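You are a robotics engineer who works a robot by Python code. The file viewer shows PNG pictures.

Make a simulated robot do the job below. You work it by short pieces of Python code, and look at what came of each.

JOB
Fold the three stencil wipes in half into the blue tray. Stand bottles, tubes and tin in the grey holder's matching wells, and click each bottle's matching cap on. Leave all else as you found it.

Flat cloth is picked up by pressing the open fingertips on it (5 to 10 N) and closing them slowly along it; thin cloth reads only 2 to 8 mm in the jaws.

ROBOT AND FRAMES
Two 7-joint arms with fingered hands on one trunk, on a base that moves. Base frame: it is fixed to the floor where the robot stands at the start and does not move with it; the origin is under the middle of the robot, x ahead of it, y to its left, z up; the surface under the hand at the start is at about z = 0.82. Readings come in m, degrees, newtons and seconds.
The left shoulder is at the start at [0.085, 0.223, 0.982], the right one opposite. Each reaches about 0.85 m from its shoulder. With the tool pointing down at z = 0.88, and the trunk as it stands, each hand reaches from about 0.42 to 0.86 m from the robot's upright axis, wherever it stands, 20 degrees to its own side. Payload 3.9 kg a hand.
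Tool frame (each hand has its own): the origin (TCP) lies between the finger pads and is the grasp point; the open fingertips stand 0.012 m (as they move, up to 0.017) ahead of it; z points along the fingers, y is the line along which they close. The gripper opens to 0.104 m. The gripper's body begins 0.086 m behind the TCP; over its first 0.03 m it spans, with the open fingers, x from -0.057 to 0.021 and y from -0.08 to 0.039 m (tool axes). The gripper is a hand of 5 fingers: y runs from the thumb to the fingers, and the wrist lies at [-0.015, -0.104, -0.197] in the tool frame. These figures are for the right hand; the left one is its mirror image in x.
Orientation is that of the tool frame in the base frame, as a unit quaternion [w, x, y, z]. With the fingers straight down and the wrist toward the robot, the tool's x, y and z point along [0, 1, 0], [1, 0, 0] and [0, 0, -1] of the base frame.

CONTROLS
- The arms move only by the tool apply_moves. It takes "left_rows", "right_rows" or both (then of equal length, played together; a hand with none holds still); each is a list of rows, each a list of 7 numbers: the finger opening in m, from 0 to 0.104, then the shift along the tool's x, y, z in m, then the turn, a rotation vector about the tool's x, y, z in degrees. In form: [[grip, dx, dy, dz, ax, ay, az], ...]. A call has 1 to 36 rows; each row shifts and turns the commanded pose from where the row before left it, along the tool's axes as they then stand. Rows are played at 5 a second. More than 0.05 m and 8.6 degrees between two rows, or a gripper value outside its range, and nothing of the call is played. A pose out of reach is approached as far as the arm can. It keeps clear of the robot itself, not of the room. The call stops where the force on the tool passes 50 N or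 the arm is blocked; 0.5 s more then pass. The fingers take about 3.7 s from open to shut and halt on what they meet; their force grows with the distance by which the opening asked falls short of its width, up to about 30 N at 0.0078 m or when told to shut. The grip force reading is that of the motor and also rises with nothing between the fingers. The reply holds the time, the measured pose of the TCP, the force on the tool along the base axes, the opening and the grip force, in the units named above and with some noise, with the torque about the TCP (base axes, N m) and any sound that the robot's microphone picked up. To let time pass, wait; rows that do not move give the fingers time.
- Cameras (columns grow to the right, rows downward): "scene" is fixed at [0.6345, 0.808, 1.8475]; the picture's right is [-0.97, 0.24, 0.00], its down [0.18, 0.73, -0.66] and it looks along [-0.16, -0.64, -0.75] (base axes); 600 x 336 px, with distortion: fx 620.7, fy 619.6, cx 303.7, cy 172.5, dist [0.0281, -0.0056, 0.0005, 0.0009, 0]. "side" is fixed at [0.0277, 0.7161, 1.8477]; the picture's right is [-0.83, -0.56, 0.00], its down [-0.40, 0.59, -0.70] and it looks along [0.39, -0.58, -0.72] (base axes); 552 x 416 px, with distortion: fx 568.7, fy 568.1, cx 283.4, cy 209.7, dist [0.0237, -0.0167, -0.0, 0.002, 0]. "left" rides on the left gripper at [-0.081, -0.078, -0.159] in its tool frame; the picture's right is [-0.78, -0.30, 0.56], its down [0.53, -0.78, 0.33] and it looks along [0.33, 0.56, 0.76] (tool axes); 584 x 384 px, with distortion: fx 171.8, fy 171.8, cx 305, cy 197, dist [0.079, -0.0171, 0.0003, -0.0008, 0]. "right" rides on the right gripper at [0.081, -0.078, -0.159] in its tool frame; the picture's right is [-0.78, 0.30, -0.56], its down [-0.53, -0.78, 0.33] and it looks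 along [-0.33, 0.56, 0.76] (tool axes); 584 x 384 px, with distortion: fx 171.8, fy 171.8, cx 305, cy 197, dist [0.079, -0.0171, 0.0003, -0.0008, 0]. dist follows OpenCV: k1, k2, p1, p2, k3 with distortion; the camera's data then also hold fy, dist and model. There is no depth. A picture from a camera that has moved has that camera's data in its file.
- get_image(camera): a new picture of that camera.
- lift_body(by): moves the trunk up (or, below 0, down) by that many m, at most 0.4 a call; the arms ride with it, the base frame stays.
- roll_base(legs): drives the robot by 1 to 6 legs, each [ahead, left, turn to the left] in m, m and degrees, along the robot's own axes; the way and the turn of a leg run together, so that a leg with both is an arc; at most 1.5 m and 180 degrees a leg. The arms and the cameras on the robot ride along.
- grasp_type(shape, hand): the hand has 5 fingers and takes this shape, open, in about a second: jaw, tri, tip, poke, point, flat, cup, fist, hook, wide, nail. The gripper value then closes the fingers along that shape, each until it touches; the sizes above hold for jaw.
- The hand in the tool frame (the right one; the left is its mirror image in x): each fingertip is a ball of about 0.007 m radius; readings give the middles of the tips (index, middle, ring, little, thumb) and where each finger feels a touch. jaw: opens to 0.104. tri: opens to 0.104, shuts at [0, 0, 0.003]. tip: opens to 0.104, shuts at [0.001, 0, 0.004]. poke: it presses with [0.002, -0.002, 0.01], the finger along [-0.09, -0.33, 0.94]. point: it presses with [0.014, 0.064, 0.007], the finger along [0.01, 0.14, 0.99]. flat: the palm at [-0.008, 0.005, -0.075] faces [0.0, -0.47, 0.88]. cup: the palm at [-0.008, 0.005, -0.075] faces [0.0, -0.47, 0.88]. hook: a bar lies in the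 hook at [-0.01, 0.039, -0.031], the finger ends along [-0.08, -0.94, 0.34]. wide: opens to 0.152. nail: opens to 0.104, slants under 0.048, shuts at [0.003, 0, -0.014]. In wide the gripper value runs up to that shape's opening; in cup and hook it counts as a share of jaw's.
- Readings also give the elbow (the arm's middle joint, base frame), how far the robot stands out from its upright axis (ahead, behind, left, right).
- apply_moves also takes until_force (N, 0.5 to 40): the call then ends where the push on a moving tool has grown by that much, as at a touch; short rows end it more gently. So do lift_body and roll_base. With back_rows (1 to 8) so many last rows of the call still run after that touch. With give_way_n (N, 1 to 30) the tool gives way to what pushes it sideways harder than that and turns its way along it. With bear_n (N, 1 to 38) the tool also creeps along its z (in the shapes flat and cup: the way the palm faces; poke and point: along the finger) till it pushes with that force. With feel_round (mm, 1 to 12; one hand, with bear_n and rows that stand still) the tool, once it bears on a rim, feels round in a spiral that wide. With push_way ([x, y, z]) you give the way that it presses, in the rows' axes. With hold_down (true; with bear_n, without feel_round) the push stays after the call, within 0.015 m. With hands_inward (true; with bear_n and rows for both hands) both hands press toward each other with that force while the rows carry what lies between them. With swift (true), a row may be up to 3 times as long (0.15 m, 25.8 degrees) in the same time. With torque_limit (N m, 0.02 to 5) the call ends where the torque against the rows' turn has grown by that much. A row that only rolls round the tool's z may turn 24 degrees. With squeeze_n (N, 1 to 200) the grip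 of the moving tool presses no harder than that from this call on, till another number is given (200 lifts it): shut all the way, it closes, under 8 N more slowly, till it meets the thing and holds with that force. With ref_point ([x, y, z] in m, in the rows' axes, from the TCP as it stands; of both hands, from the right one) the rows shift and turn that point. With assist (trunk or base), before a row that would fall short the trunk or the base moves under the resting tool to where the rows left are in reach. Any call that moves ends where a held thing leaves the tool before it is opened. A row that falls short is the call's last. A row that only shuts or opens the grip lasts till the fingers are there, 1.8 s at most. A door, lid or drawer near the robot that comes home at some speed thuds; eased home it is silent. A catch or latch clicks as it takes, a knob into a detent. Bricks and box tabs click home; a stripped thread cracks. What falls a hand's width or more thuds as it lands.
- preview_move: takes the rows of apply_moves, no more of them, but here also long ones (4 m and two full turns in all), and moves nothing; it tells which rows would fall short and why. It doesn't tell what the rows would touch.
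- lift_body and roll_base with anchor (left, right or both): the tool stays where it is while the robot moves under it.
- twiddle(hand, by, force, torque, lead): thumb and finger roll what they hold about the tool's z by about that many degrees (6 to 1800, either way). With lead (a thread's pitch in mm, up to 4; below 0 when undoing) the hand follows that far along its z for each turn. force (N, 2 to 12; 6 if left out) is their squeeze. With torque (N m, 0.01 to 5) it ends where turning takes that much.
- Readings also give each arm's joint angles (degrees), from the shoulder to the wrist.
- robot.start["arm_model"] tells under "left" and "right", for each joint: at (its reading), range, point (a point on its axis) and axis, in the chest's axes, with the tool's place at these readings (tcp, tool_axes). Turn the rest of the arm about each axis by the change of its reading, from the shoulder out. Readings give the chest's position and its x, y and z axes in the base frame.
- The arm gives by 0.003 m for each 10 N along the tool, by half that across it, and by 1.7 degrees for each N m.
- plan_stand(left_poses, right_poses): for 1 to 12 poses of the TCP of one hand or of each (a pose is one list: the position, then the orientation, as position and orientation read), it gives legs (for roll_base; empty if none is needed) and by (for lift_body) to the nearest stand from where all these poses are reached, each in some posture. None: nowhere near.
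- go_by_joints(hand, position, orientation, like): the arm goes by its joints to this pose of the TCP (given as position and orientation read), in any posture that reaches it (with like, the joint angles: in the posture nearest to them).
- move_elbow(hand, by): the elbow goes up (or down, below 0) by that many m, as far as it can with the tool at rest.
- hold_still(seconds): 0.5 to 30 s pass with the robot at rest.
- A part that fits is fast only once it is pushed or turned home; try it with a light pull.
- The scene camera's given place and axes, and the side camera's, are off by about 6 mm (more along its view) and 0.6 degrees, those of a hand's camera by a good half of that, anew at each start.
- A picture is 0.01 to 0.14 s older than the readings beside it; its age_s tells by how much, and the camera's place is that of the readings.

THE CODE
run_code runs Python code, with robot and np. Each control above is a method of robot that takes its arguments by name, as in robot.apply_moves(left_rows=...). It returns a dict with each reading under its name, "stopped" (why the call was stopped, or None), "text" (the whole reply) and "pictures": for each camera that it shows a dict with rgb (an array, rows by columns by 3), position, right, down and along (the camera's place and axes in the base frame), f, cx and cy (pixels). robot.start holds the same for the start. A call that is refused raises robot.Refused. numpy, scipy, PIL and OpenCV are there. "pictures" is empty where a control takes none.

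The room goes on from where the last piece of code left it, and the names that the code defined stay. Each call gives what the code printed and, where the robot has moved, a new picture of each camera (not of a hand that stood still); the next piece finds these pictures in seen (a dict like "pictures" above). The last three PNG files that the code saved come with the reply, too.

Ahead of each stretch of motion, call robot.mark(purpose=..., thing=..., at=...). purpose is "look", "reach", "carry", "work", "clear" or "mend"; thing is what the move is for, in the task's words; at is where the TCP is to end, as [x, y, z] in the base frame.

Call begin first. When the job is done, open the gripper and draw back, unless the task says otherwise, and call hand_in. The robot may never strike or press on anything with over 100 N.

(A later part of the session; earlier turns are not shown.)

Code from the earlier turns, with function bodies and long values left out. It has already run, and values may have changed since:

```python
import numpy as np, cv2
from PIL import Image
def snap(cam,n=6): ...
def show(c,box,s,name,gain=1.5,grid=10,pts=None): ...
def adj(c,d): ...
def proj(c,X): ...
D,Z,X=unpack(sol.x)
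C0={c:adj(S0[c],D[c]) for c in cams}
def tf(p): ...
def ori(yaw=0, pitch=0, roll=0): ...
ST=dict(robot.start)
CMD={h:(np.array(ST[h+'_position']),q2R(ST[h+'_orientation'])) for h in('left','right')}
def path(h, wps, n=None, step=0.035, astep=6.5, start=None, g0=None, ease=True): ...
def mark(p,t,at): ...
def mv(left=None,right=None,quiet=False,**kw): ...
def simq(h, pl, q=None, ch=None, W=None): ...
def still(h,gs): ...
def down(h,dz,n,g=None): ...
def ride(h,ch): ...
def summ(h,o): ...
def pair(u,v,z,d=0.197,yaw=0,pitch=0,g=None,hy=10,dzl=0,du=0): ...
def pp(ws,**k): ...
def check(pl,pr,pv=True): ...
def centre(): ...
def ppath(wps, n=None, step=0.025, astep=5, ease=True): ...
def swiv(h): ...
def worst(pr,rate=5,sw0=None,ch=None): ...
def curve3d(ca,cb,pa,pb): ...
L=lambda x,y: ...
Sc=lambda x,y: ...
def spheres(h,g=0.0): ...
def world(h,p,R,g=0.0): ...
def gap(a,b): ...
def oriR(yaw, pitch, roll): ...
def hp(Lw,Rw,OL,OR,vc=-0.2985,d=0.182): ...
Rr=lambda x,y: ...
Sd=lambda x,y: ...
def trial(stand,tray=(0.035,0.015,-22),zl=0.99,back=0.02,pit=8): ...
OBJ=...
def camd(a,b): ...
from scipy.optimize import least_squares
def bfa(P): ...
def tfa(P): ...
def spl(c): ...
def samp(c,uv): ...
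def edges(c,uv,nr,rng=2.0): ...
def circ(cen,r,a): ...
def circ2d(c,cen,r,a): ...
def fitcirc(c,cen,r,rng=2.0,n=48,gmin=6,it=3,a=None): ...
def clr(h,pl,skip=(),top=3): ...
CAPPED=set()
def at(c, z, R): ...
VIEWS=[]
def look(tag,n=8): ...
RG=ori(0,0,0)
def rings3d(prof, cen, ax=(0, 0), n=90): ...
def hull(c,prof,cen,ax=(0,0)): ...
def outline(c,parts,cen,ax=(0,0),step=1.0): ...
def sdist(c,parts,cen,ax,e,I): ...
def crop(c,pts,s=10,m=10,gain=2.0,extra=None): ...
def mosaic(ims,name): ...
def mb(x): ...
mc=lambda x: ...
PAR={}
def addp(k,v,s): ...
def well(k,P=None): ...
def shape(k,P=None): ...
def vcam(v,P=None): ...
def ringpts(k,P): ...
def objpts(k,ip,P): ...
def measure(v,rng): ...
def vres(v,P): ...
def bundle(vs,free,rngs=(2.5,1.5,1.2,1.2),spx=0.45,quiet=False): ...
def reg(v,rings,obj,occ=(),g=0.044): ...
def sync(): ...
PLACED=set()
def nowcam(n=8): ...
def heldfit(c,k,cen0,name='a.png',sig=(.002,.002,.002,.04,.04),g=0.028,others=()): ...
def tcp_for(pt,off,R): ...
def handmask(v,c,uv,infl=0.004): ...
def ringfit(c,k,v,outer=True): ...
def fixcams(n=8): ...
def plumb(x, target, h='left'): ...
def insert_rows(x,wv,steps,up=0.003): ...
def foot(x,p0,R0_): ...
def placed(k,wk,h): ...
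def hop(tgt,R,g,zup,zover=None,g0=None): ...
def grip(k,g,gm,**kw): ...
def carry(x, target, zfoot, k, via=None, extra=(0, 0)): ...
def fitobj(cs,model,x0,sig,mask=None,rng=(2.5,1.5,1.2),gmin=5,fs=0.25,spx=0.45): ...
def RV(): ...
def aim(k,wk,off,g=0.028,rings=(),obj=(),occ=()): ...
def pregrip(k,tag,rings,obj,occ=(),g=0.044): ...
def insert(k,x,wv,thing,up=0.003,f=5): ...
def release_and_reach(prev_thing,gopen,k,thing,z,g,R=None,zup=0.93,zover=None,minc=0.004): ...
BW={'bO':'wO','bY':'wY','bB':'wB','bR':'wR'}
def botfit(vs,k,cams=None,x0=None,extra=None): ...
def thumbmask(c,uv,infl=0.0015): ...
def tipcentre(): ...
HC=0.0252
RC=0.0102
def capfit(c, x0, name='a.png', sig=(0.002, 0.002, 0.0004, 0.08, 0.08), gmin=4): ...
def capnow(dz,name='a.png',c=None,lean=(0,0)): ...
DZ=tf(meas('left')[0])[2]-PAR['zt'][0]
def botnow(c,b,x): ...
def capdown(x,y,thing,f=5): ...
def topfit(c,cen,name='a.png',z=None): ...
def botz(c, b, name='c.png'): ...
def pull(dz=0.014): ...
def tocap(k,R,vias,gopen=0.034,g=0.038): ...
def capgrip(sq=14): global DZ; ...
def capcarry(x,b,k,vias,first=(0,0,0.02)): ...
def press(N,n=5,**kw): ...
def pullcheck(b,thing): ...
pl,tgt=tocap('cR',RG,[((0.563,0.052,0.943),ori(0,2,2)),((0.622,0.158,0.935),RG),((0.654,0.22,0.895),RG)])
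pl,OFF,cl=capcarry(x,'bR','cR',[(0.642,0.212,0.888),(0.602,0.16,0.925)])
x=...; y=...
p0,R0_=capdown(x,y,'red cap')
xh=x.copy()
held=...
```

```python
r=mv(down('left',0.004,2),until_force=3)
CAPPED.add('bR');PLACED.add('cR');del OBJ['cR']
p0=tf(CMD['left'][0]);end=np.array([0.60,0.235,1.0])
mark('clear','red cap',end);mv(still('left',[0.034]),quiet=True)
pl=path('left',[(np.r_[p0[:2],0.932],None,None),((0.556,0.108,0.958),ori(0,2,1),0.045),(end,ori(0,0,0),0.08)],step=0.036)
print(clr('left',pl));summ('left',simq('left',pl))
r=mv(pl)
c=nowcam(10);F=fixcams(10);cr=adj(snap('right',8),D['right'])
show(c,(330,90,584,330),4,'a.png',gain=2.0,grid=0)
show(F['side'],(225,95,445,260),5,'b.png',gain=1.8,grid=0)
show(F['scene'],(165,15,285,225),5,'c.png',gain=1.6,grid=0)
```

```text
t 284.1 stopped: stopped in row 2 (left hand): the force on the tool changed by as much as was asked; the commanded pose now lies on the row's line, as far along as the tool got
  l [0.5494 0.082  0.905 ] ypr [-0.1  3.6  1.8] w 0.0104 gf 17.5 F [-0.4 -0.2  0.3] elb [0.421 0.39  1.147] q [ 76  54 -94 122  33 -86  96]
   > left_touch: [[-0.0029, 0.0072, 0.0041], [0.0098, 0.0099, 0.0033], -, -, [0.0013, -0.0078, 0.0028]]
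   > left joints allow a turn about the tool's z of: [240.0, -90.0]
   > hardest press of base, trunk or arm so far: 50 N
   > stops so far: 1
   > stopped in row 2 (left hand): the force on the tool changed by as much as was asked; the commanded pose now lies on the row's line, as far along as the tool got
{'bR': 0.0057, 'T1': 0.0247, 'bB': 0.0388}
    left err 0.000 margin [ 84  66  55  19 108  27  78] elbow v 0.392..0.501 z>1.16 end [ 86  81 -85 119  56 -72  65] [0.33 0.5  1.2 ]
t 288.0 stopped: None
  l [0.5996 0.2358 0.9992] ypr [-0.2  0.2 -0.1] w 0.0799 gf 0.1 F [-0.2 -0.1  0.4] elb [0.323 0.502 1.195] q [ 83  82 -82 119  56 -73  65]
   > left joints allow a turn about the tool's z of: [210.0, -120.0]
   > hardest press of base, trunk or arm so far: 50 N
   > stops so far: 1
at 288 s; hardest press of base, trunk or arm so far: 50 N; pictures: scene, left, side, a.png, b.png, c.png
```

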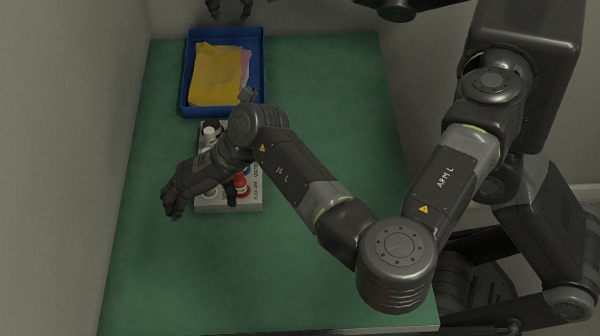

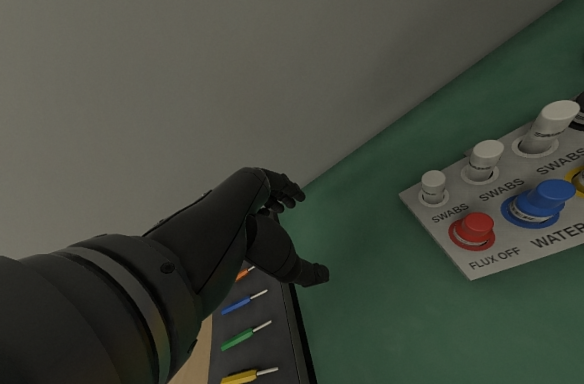

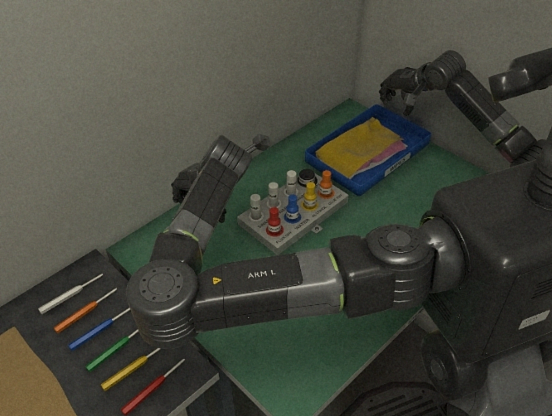

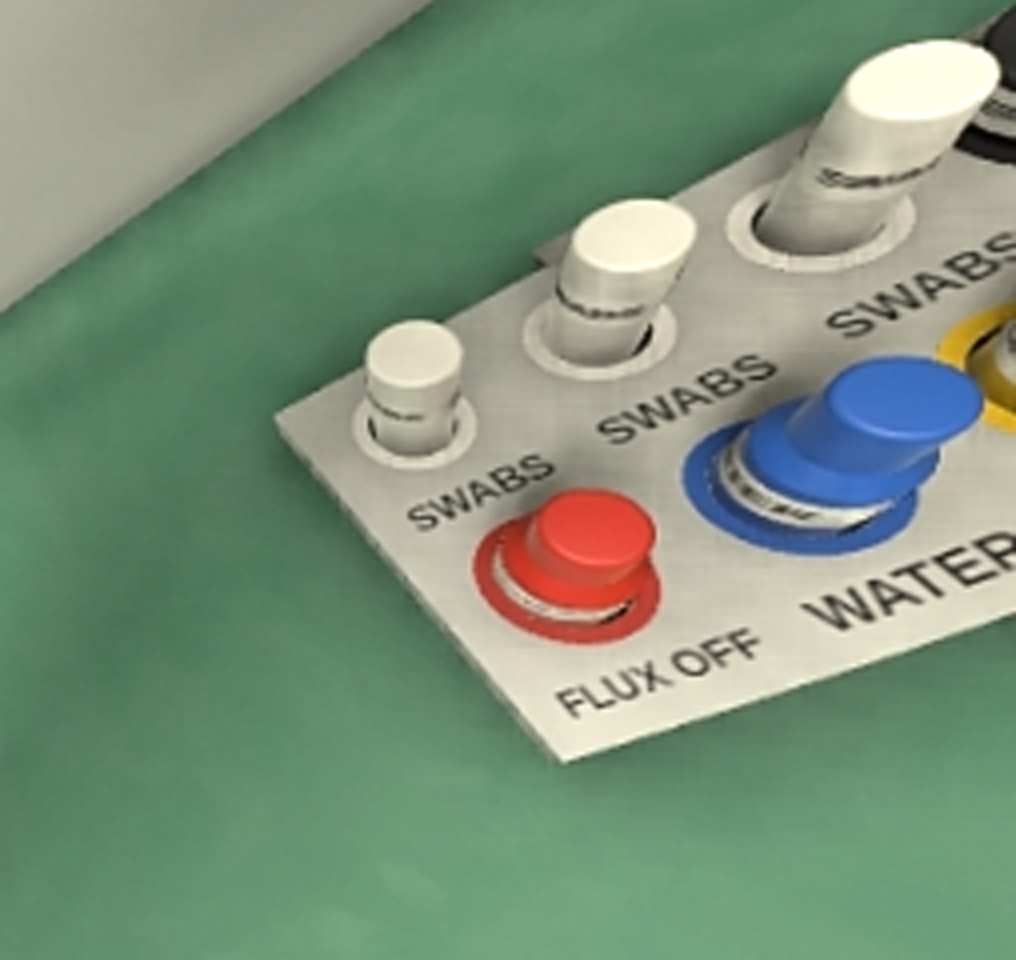

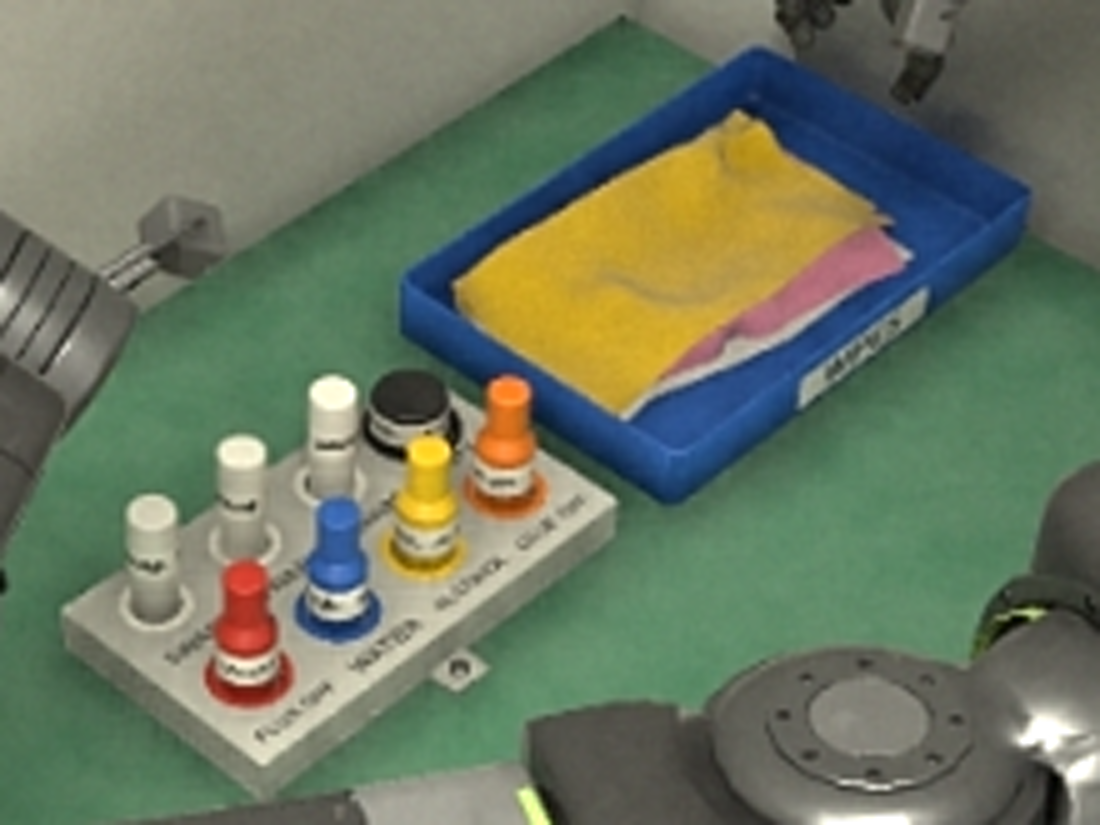

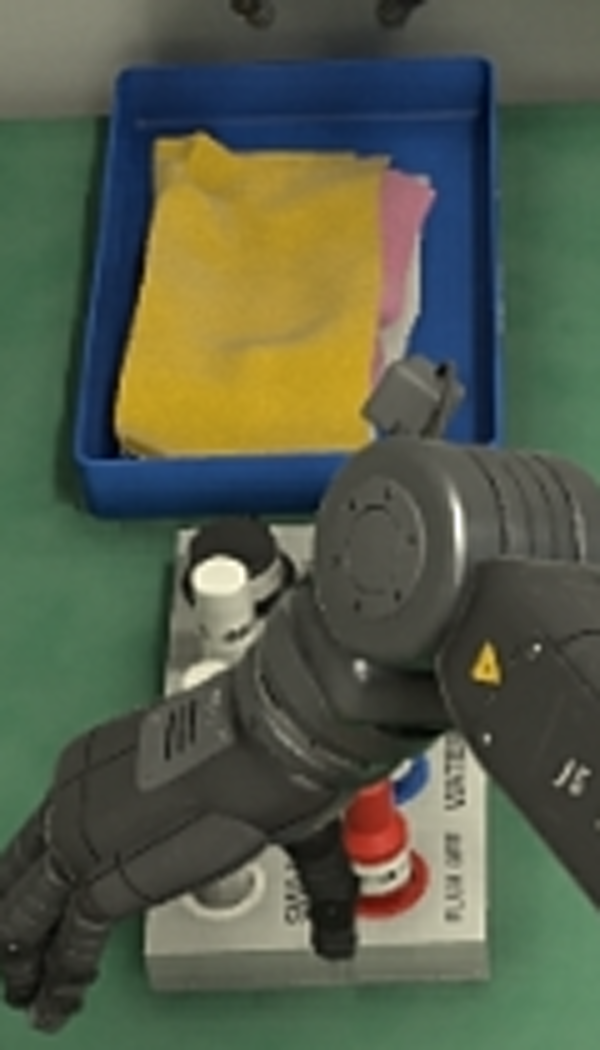

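```python
def topz(cs,wk,r_,z0):
    a=np.linspace(0,2*np.pi,60,endpoint=False);w=well(wk);x=np.array([w[0],w[1],z0]);x0=x.copy()
    for rg in(1.8,1.2,1.0):
        E=[]
        for c_ in cs:
            uv,nr=circ2d(c_,x,r_,a);e,g=edges(c_,uv,nr,rg);m=g>4;E.append((c_,e[m],nr[m],a[m]))
        x=least_squares(lambda y:np.concatenate([((proj(c_,circ(y,r_,aa))-e)*nr).sum(1) for c_,e,nr,aa in E]+[(y[:2]-x0[:2])/0.003]),x,loss='soft_l1',f_scale=0.25,x_scale=1e-3).x
    return (x[:2]-w[:2]).round(4),round(x[2],4)
vR=vcam(reg([v for v in VIEWS if v['tag']=='cR'][0],[],[]))
for n_,wk,r_,z0,cs in[('red cap','wR',0.01,0.913,[c,F['side']]),('blue cap','wB',0.01,0.913,[c,F['side']]),('yellow cap','wY',0.01,0.913,[vR,F['side']]),('orange cap','wO',0.01,0.913,[vR,F['side']]),('tube1','w1',0.0117,0.908,[c,F['side']]),('tube2','w2',0.0117,0.908,[c,F['side']]),('tube3','w3',0.0117,0.908,[c,F['side']]),('tin','wK',0.0195,0.869,[vR,F['side']])]:
    print(n_,topz(cs,wk,r_,z0))
a0=np.clip(C0['side']['f32']*1.6,0,255).astype(np.uint8);a1=np.clip(F['side']['f32']*1.6,0,255).astype(np.uint8)
Image.fromarray(np.hstack([a0,a1])).save('a.png')
show(cr,(0,40,340,340),3,'b.png',gain=2.0,grid=0)
print(ST['hardest press of base, trunk or arm so far'],ST['left_gripper_width'],ST['right_gripper_width'])
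```

```text
red cap (array([0.0001, 0.001 ]), np.float64(0.9142))
blue cap (array([0.0001, 0.0009]), np.float64(0.9141))
yellow cap (array([-0.0007, -0.    ]), np.float64(0.914))
orange cap (array([-0.0001,  0.0022]), np.float64(0.9161))
tube1 (array([ 0.0002, -0.0003]), np.float64(0.9091))
tube2 (array([0.    , 0.0016]), np.float64(0.9094))
tube3 (array([-0.0005, -0.0004]), np.float64(0.9086))
tin (array([0.0003, 0.0017]), np.float64(0.8704))
50 N 0.0799 0.0485
at 288 s; hardest press of base, trunk or arm so far: 50 N; pictures: a.png, b.png
```

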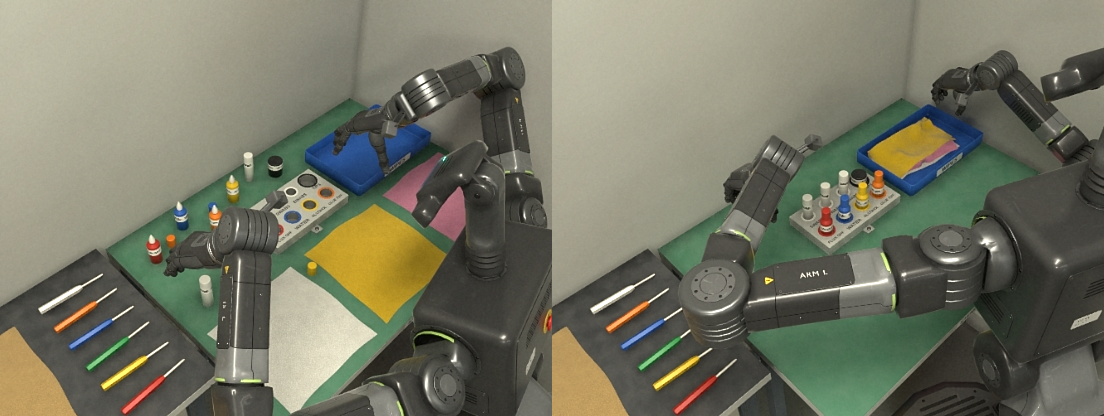

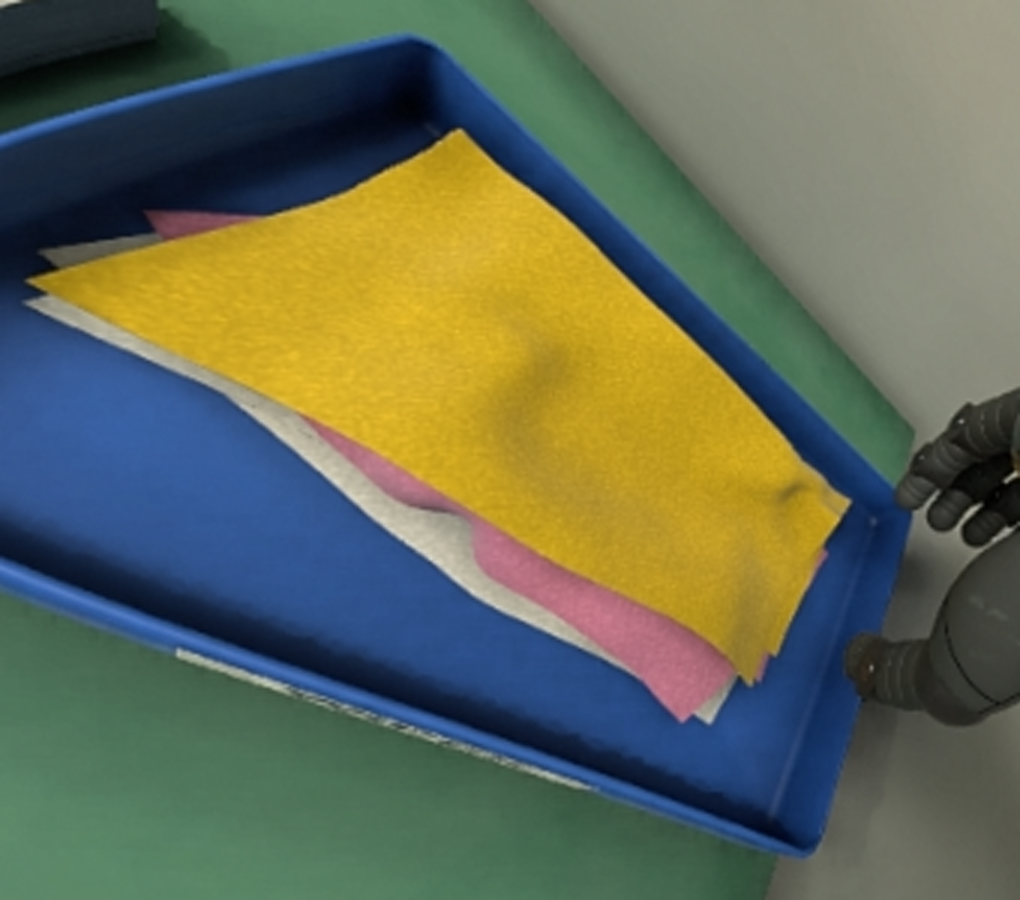

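```python
s=PAR['sb']
def mcap(y): return [[(0.03,s[0]+0.0001),(s[1],s[0]),(s[2],0.008)],[(y[5],RC),(y[5]+HC-0.0008,RC),(y[5]+HC,RC-0.0005)]],(y[0],y[1],y[2]),y[3:5]
ims=[]
for b,tags in[('bO',['cY','cB','cR','gcY','hcY']),('bY',['cB','cR'])]:
    vs=[v for v in VIEWS if v['tag'] in tags];cs=[adj(v['raw'],PAR['dL']) for v in vs]+[F['side']];w=well(BW[b])
    def mk(i,c_,uv):
        hi=hull(c_,[(0.046,s[0]+0.0015),(s[1],s[0]+0.0015),(0.092,0.012)],(w[0],w[1],0.8255))[1];return (uv@hi[:,:2].T+hi[:,2]).max(1)<0.5
    y,e,E=fitobj(cs,mcap,[w[0],w[1],0.8255,0,0,0.063],[.001,.001,.002,.03,.03,.003],mask=mk,rng=(2,1.3,1.2))
    print(b,'foot',y[:3].round(4),'off well',(y[:2]-w[:2]).round(4),'lean',np.degrees(y[3:5]).round(1),'cap rim above foot',round(y[5],4),'top',round(y[2]+y[5]+HC,4),round(e,2))
    for c_,E_ in list(zip(cs,E))[-3:-1]+([(cs[0],E[0])] if b=='bO' else []): ims.append(crop(c_,outline(c_,*mcap(y))[0],s=5,m=8))
mosaic(ims,'a.png')
```

```text
bO foot [ 0.549  -0.0919  0.8254] off well [-0.0007  0.0017] lean [ 1.5 -0.6] cap rim above foot 0.0631 top 0.9137 0.33
bY foot [ 0.5481 -0.0341  0.8254] off well [-0.0013 -0.0005] lean [0.7 0.2] cap rim above foot 0.0631 top 0.9137 0.22
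at 288 s; hardest press of base, trunk or arm so far: 50 N; pictures: a.png
```

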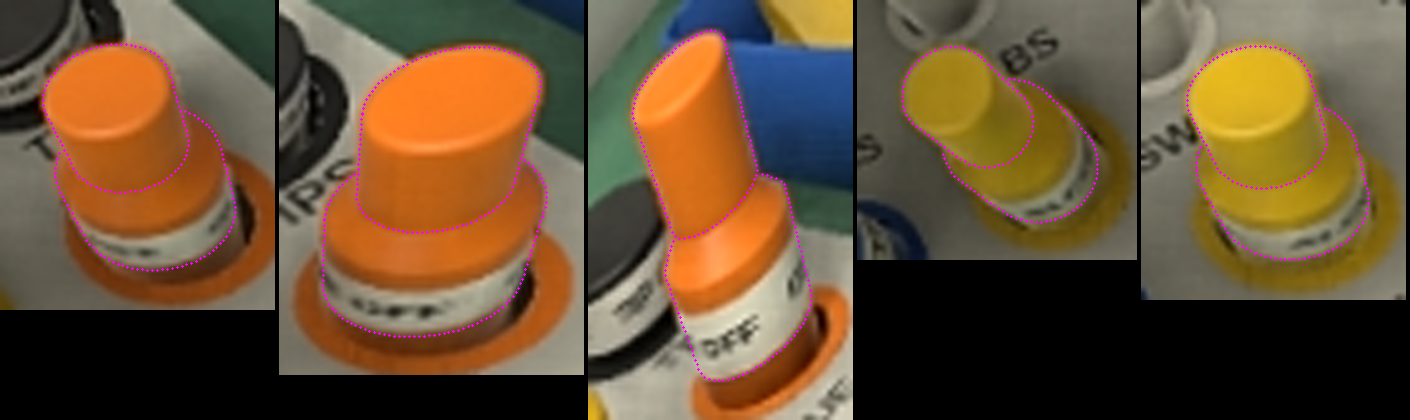

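Request:
hand_in()

```text
Handed in.
```

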